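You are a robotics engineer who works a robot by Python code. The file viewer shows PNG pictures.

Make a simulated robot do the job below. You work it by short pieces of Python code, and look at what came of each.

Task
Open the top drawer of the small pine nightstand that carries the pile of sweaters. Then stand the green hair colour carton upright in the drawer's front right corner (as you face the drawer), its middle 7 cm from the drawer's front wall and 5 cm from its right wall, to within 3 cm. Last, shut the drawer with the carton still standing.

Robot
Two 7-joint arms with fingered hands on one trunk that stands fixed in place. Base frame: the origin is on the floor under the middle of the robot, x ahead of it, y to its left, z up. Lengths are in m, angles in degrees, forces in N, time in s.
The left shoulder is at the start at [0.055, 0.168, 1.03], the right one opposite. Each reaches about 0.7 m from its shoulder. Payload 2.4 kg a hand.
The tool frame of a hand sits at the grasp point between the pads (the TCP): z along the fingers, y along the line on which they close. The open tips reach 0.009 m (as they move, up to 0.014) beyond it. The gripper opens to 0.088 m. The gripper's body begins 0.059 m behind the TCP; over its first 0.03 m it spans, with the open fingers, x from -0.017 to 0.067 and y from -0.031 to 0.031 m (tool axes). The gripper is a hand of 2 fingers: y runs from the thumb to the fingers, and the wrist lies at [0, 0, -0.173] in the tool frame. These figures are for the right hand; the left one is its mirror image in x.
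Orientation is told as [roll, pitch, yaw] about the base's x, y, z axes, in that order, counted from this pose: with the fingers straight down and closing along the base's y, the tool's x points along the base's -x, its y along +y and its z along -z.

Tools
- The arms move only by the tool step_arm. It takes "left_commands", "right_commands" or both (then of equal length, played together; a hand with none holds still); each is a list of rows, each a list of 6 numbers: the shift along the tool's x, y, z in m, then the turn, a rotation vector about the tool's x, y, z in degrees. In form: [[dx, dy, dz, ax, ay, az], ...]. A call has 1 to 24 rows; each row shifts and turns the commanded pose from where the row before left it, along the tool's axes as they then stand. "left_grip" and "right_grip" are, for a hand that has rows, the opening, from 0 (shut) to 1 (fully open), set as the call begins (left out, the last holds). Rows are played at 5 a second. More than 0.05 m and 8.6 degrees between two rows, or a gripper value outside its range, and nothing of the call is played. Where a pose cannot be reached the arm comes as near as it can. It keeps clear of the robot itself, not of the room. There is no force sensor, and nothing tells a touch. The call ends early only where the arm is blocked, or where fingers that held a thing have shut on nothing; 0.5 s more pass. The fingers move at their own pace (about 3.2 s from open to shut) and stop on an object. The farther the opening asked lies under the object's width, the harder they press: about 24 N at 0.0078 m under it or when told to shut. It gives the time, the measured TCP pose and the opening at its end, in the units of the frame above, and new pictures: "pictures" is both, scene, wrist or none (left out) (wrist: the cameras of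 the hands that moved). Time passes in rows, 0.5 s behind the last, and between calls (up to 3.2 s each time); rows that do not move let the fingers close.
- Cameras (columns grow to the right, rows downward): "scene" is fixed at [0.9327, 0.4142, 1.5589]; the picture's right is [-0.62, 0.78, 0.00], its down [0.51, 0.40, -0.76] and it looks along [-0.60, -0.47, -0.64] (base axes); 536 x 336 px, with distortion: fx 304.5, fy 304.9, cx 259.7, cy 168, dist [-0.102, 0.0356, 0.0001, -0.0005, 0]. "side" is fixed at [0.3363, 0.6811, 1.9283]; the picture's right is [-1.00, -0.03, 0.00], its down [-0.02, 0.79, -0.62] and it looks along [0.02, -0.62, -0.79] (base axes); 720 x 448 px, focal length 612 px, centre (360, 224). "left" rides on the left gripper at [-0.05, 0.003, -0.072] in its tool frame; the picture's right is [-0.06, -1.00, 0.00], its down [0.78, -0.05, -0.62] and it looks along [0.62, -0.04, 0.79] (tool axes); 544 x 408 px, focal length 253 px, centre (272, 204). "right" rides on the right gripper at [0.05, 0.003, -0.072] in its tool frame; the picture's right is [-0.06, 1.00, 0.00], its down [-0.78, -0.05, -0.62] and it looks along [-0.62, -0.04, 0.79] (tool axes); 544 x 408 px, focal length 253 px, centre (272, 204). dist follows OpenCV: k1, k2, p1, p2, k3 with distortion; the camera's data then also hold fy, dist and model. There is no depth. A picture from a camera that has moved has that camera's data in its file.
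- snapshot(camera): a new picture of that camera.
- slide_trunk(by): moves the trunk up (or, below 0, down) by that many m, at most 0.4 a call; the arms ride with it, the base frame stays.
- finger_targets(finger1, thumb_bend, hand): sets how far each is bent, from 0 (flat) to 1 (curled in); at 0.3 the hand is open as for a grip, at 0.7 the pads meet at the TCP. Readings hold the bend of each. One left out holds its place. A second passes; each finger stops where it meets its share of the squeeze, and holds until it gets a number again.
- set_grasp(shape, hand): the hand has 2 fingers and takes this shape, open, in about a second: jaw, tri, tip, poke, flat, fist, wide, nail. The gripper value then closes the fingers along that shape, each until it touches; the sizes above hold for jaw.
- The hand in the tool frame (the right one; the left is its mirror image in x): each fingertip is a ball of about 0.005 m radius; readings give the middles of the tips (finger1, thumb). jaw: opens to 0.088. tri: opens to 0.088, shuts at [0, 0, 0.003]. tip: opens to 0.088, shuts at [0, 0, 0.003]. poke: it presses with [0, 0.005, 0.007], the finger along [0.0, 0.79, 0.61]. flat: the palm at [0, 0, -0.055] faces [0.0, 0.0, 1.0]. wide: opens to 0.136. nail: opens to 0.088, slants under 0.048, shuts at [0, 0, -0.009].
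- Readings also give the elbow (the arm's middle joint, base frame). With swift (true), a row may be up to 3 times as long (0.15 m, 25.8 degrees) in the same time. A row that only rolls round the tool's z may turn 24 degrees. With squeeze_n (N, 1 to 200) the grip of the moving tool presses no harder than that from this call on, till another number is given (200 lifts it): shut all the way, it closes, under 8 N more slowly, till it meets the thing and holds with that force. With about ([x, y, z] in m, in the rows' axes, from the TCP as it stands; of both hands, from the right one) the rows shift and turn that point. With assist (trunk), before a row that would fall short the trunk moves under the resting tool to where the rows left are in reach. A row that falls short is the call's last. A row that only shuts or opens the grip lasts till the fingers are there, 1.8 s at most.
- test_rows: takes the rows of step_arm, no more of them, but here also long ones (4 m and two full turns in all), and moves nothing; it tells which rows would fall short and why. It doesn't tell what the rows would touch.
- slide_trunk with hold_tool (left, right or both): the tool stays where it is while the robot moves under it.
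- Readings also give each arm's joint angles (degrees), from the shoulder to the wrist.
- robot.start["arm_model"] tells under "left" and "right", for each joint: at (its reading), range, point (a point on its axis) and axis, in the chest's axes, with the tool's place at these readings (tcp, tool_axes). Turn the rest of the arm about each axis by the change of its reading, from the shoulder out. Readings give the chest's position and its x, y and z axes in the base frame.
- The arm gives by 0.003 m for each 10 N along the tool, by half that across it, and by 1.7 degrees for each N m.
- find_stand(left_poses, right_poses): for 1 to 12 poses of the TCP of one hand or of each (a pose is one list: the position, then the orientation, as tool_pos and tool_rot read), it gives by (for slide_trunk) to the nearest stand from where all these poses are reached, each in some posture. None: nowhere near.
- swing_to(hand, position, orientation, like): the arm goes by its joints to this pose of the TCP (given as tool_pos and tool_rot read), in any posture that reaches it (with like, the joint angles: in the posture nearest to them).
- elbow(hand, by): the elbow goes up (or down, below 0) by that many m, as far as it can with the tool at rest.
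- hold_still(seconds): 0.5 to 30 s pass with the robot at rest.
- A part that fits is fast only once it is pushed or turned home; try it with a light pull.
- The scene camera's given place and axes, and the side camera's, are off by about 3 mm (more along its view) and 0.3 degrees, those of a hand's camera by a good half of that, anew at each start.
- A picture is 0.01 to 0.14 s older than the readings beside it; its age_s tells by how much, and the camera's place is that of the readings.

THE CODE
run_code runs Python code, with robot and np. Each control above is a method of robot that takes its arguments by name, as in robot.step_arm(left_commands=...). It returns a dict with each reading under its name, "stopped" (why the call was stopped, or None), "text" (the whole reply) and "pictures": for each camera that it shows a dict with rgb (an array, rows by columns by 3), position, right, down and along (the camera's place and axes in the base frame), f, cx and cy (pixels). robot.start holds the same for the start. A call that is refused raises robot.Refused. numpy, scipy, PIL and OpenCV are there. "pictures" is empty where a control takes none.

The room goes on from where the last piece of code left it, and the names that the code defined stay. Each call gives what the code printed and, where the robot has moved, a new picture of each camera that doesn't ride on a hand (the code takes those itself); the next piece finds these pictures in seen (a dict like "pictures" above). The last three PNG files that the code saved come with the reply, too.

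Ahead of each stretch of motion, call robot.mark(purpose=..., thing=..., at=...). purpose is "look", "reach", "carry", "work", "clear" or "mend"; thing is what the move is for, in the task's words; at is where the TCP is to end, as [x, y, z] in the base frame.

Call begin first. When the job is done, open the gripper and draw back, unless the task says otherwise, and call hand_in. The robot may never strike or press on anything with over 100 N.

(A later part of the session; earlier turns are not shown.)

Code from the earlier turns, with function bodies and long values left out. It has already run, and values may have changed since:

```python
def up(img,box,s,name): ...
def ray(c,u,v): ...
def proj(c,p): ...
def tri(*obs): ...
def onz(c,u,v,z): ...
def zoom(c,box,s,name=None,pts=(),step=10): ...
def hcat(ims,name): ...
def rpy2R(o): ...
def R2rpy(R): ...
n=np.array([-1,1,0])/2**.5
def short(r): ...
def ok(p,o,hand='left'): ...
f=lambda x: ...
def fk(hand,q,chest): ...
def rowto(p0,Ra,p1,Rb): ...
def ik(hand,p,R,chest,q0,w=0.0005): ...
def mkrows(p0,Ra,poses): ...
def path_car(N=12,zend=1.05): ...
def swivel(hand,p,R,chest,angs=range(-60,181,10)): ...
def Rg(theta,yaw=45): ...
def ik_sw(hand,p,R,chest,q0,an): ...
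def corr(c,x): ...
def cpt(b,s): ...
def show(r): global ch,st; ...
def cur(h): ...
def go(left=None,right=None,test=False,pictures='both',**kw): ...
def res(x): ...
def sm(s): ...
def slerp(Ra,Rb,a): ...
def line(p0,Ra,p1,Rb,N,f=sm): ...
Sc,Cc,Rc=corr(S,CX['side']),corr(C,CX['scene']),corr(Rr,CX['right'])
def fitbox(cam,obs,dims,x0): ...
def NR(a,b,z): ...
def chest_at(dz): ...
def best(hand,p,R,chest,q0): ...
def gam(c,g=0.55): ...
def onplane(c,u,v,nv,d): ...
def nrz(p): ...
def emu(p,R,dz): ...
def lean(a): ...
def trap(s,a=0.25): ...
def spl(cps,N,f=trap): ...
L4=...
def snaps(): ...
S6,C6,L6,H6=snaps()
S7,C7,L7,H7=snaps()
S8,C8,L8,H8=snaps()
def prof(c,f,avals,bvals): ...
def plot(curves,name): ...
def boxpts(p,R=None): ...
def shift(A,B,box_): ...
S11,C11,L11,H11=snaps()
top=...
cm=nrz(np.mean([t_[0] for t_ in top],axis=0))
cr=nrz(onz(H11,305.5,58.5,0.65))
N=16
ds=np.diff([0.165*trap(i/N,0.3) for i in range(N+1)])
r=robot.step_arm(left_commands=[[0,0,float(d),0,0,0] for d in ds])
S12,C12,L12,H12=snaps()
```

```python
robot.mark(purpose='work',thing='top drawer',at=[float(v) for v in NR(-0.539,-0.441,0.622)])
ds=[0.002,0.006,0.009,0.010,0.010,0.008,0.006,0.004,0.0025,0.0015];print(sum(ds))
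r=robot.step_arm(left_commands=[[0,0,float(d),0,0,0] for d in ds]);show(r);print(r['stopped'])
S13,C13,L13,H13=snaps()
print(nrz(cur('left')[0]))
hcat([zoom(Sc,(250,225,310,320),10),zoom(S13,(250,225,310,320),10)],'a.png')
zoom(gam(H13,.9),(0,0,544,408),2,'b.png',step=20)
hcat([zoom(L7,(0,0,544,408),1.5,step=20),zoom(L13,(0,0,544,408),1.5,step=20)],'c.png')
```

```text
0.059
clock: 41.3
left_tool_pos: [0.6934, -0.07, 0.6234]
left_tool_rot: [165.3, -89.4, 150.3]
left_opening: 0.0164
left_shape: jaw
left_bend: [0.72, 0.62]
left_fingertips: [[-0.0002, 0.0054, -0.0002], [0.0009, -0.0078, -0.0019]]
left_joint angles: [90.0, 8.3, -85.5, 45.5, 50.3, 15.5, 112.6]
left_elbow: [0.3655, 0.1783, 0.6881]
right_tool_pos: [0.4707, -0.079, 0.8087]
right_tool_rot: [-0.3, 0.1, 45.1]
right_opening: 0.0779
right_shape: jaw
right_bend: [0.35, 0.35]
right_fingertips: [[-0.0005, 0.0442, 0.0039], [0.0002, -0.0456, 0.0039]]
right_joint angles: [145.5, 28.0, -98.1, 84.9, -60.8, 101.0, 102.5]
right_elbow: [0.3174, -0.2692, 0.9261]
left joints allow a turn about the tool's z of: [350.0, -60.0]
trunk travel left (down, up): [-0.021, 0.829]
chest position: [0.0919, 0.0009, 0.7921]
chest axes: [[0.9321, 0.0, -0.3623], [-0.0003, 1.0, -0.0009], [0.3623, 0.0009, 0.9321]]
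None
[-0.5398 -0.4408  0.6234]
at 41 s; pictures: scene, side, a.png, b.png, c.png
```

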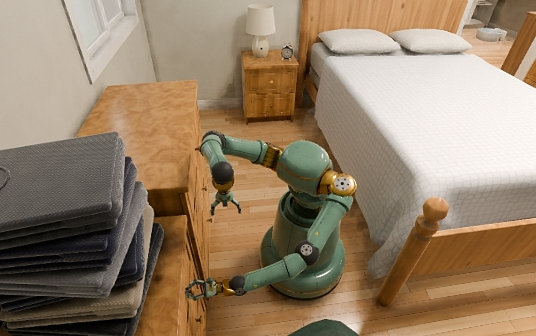

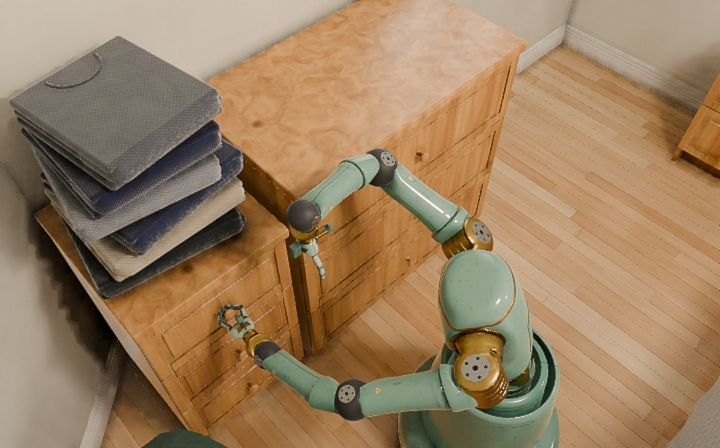

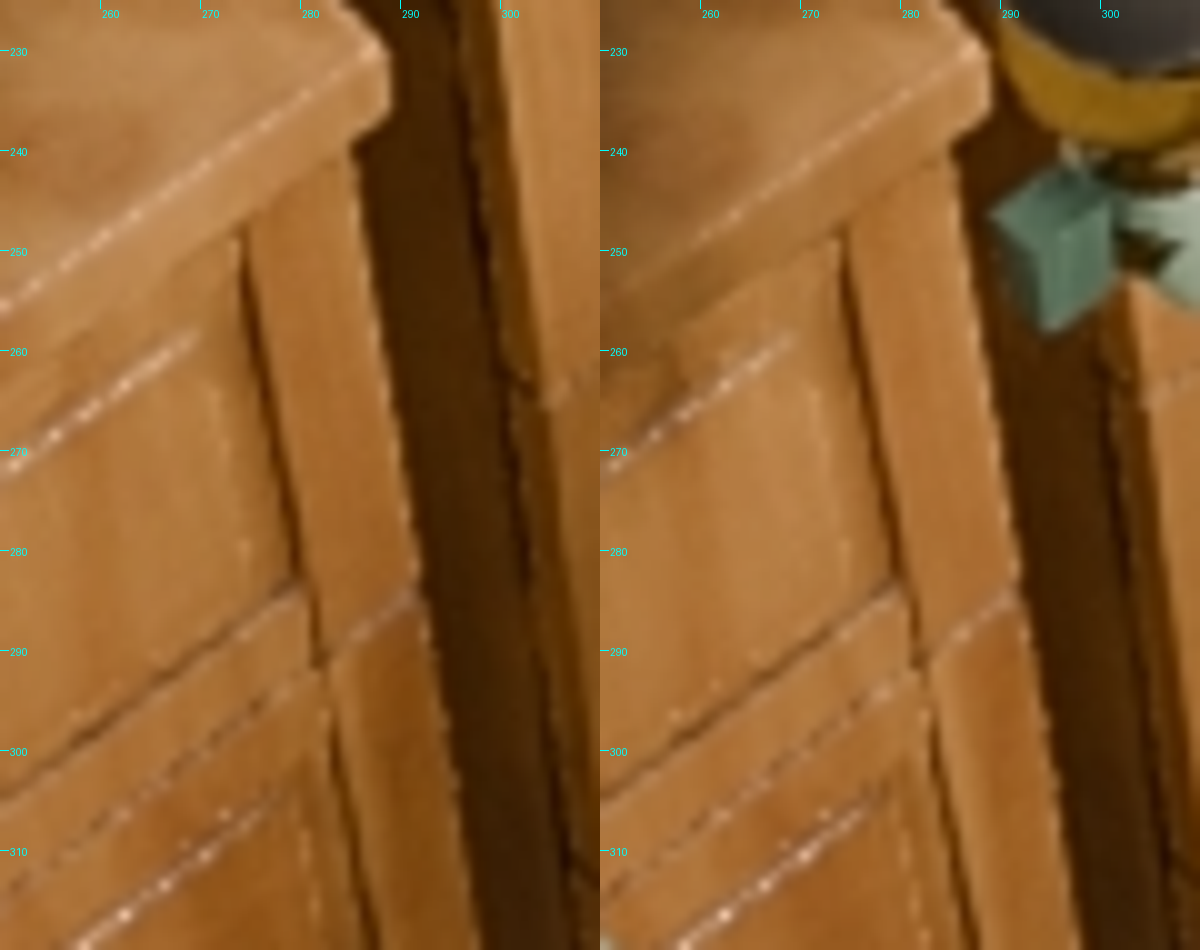

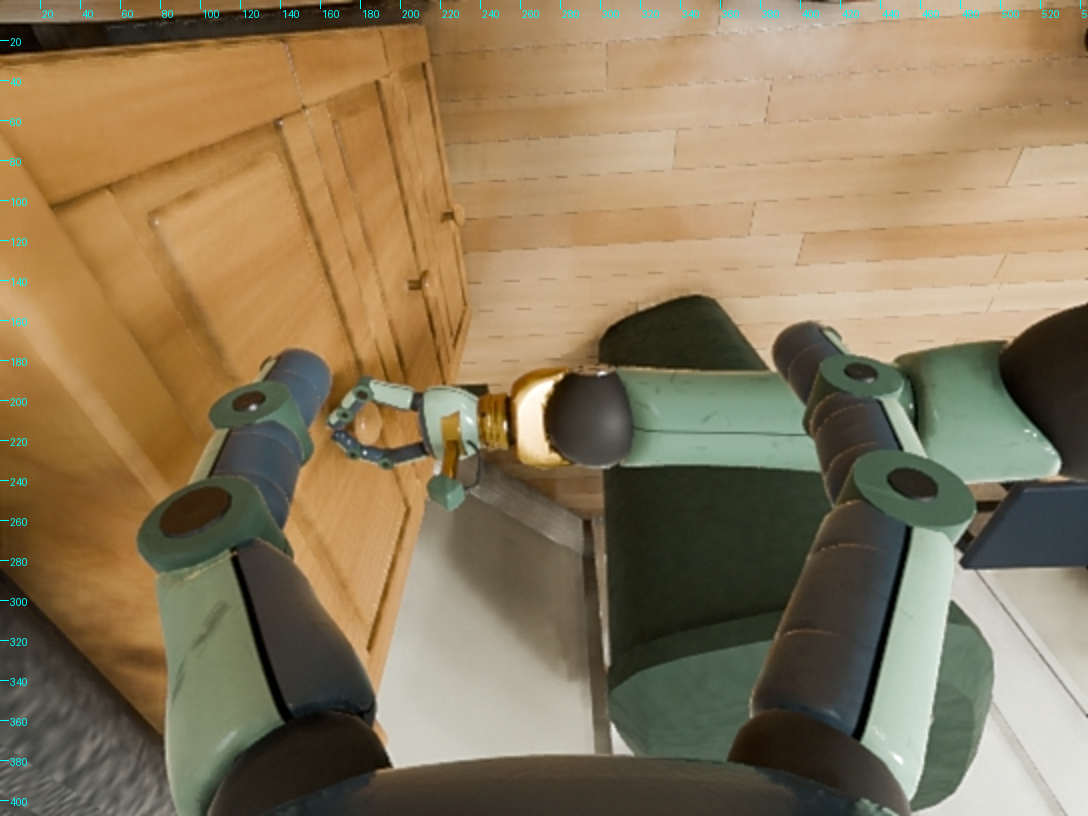

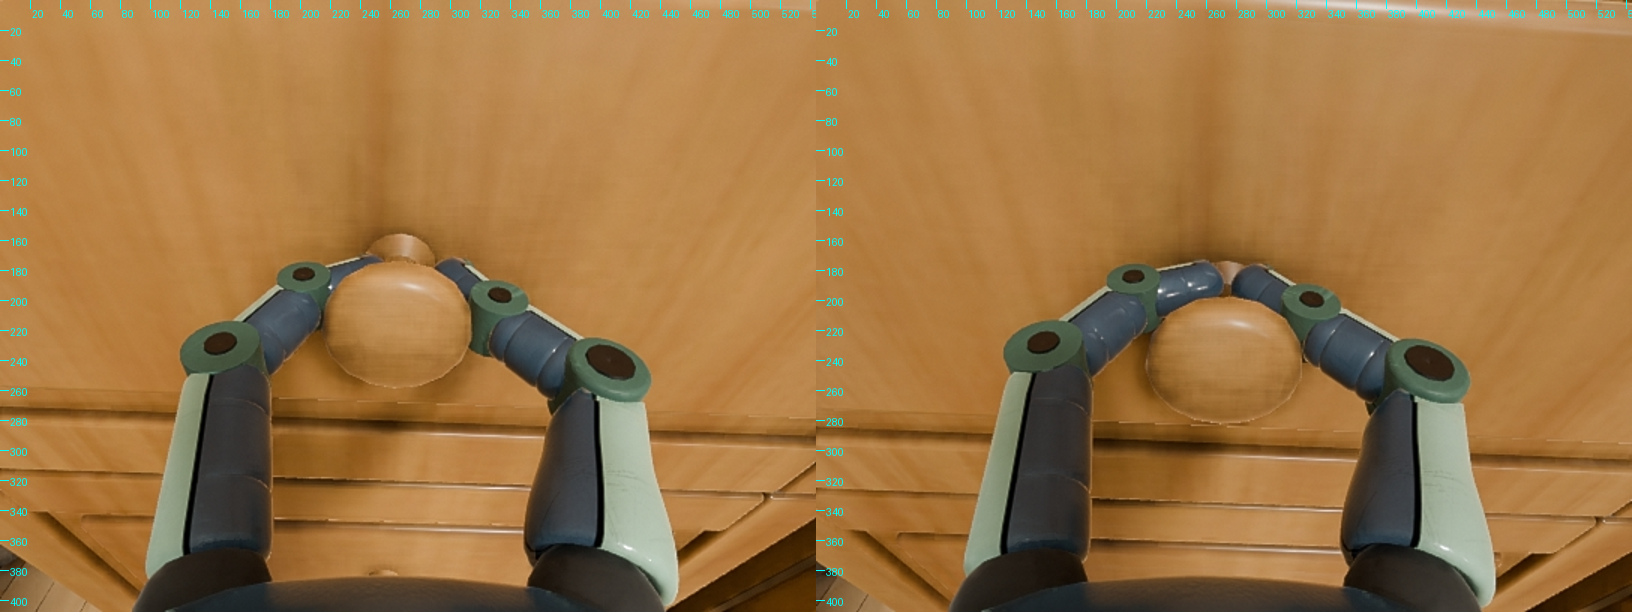

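```python
robot.mark(purpose='clear',thing='knob of the top drawer',at=[float(v) for v in NR(-0.424,-0.439,0.618)])
r=robot.step_arm(left_commands=[[0,0,-d,0,0,0] for d in [0.002,0.002,0.002,0.001,0.001,0.001]],left_grip=0.85);show(r)
if r['left_opening']>0.045:
    ds=np.diff([0.11*sm(i/5) for i in range(6)])
    r=robot.step_arm(left_commands=[[0,0,-float(d),0,0,0] for d in ds]);show(r);print(r['stopped'])
S14,C14,L14,H14=snaps()
print(nrz(cur('left')[0]))
print('shift of drawer front, knob, sweaters since the start (px)',shift(Sc,S14,[(228,312),(280,287),(163,337),(170,364),(120,38),(115,188),(105,296),(217,185)]).tolist())
hcat([zoom(Sc,(130,215,320,400),4),zoom(S14,(130,215,320,400),4)],'a.png')
zoom(H14,(0,0,544,408),2,'b.png',step=20)
hcat([zoom(L4,(0,0,544,408),1.5,step=20),zoom(L14,(0,0,544,408),1.5,step=20)],'c.png')
```

```text
clock: 42.9
left_tool_pos: [0.6884, -0.0666, 0.6184]
left_tool_rot: [166.7, -89.9, 148.3]
left_opening: 0.0779
left_shape: jaw
left_bend: [0.34, 0.34]
left_fingertips: [[0.0002, 0.0445, 0.0032], [-0.0007, -0.0439, 0.0026]]
left_joint angles: [88.5, 10.8, -83.3, 50.1, 50.4, 13.8, 110.1]
left_elbow: [0.3632, 0.1929, 0.6849]
right_tool_pos: [0.4713, -0.0786, 0.8081]
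right_tool_rot: [-0.2, 0.1, 45.1]
right_opening: 0.0779
right_shape: jaw
right_bend: [0.35, 0.35]
right_fingertips: [[-0.0005, 0.0442, 0.0039], [0.0002, -0.0456, 0.0039]]
right_joint angles: [145.8, 28.2, -98.0, 85.5, -60.6, 101.0, 102.9]
right_elbow: [0.3169, -0.2714, 0.9245]
left joints allow a turn about the tool's z of: [360.0, -70.0]
trunk travel left (down, up): [-0.021, 0.829]
chest position: [0.0952, -0.0006, 0.7919]
chest axes: [[0.9306, 0.0, -0.3659], [0.0001, 1.0, 0.0004], [0.3659, -0.0004, 0.9306]]
clock: 45.1
left_tool_pos: [0.611, 0.0132, 0.6174]
left_tool_rot: [170.9, -89.7, 144.2]
left_opening: 0.0756
left_shape: jaw
left_bend: [0.36, 0.36]
left_fingertips: [[0.0004, 0.0423, 0.0046], [-0.0007, -0.0432, 0.003]]
left_joint angles: [67.8, 33.2, -60.0, 88.1, 49.4, -0.6, 95.2]
left_elbow: [0.2931, 0.297, 0.6314]
right_tool_pos: [0.471, -0.0785, 0.8084]
right_tool_rot: [-0.3, 0.2, 44.9]
right_opening: 0.0779
right_shape: jaw
right_bend: [0.35, 0.35]
right_fingertips: [[-0.0005, 0.0442, 0.0039], [0.0002, -0.0456, 0.0039]]
right_joint angles: [145.8, 28.2, -98.0, 85.5, -60.6, 101.0, 102.9]
right_elbow: [0.3169, -0.2714, 0.9245]
left joints allow a turn about the tool's z of: [360.0, -190.0]
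trunk travel left (down, up): [-0.021, 0.829]
chest position: [0.0948, -0.0001, 0.792]
chest axes: [[0.9308, 0.0, -0.3656], [0.0, 1.0, -0.0001], [0.3656, 0.0001, 0.9308]]
None
[-0.4227 -0.4414  0.6174]
shift of drawer front, knob, sweaters since the start (px) [[-0.029999999329447746, 0.05000000074505806], [1.5099999904632568, 7.619999885559082], [-25.399999618530273, -21.469999313354492], [0.03999999910593033, -0.009999999776482582], [-0.019999999552965164, 0.05000000074505806], [-0.029999999329447746, 0.009999999776482582], [-0.4000000059604645, -0.6399999856948853], [0.0, 0.019999999552965164]]
at 45 s; pictures: scene, side, a.png, b.png, c.png
```

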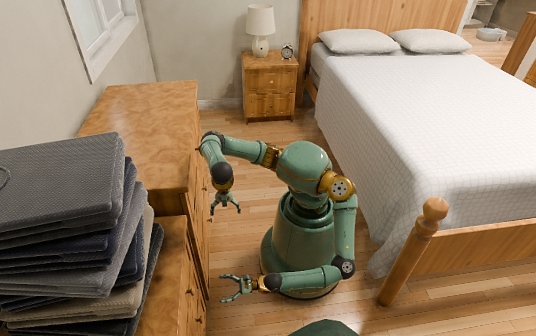

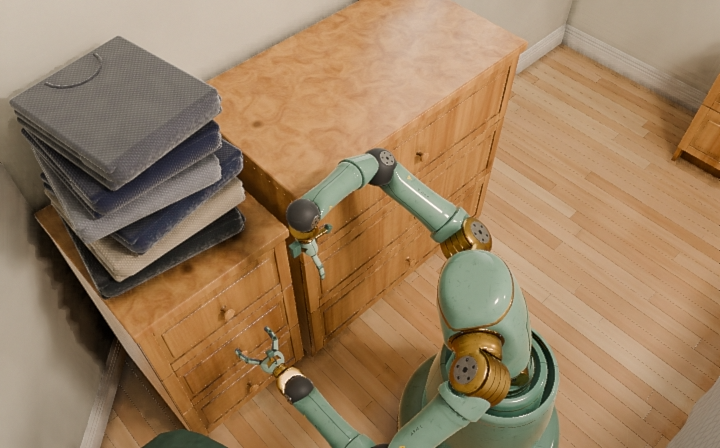

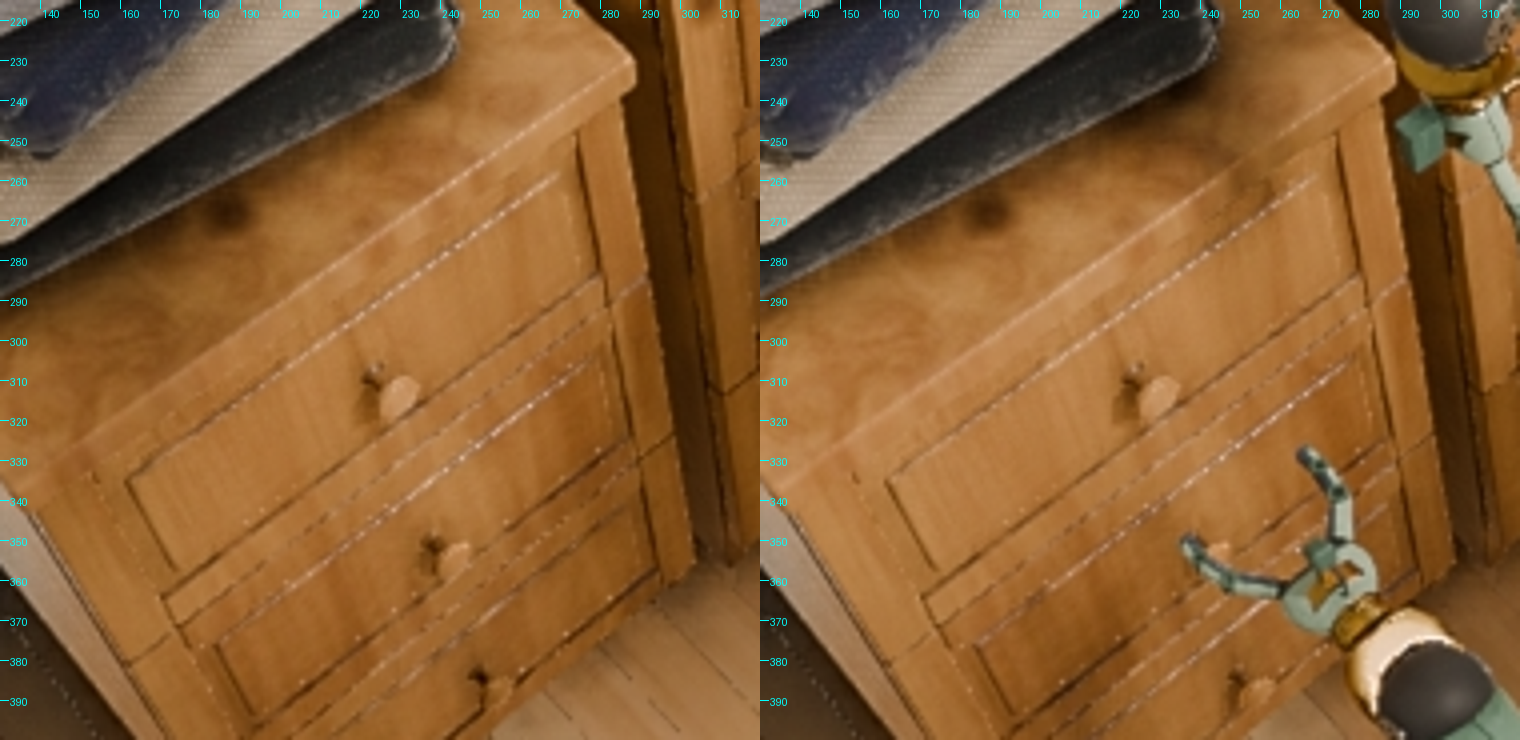

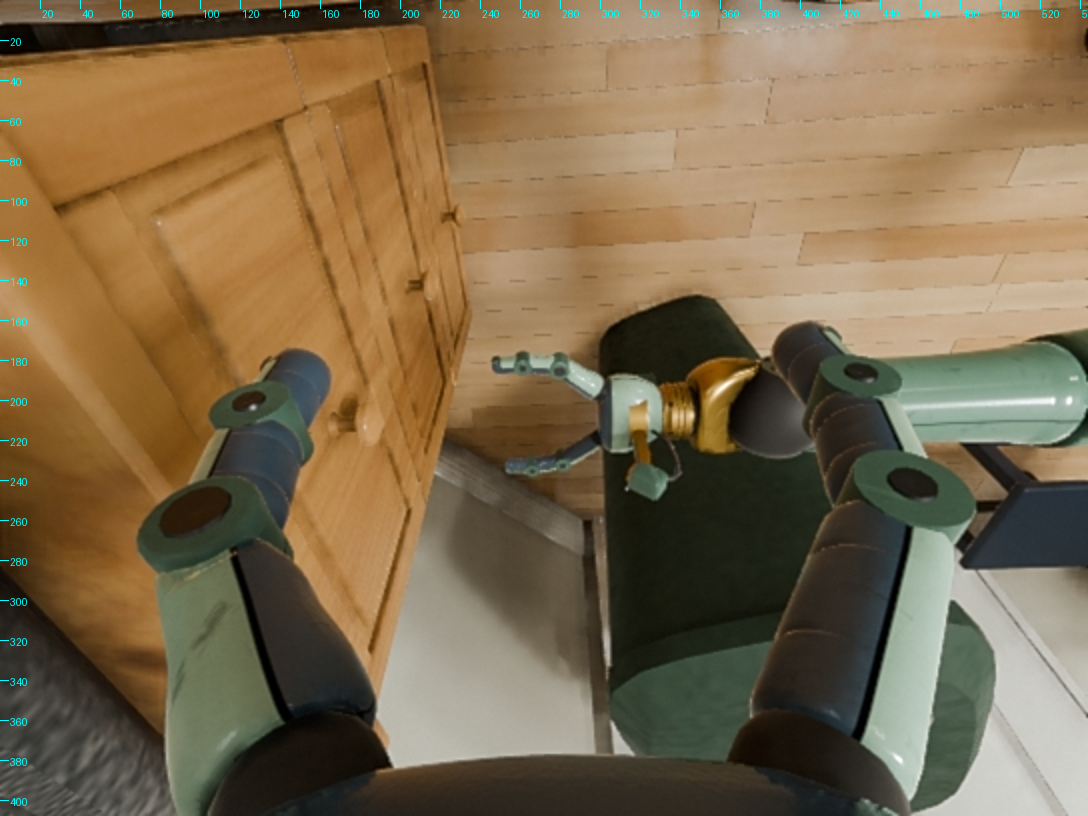

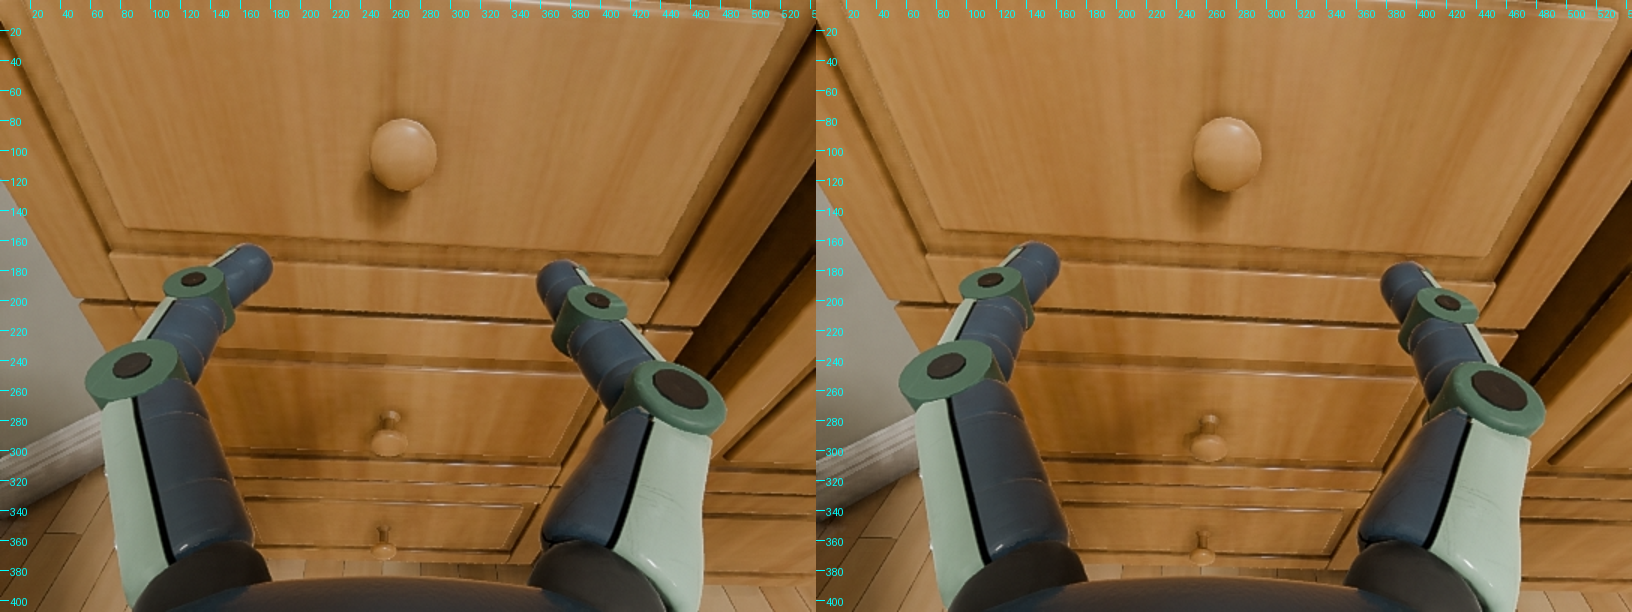

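Request:
hand_in()

```text
Handed in.
```

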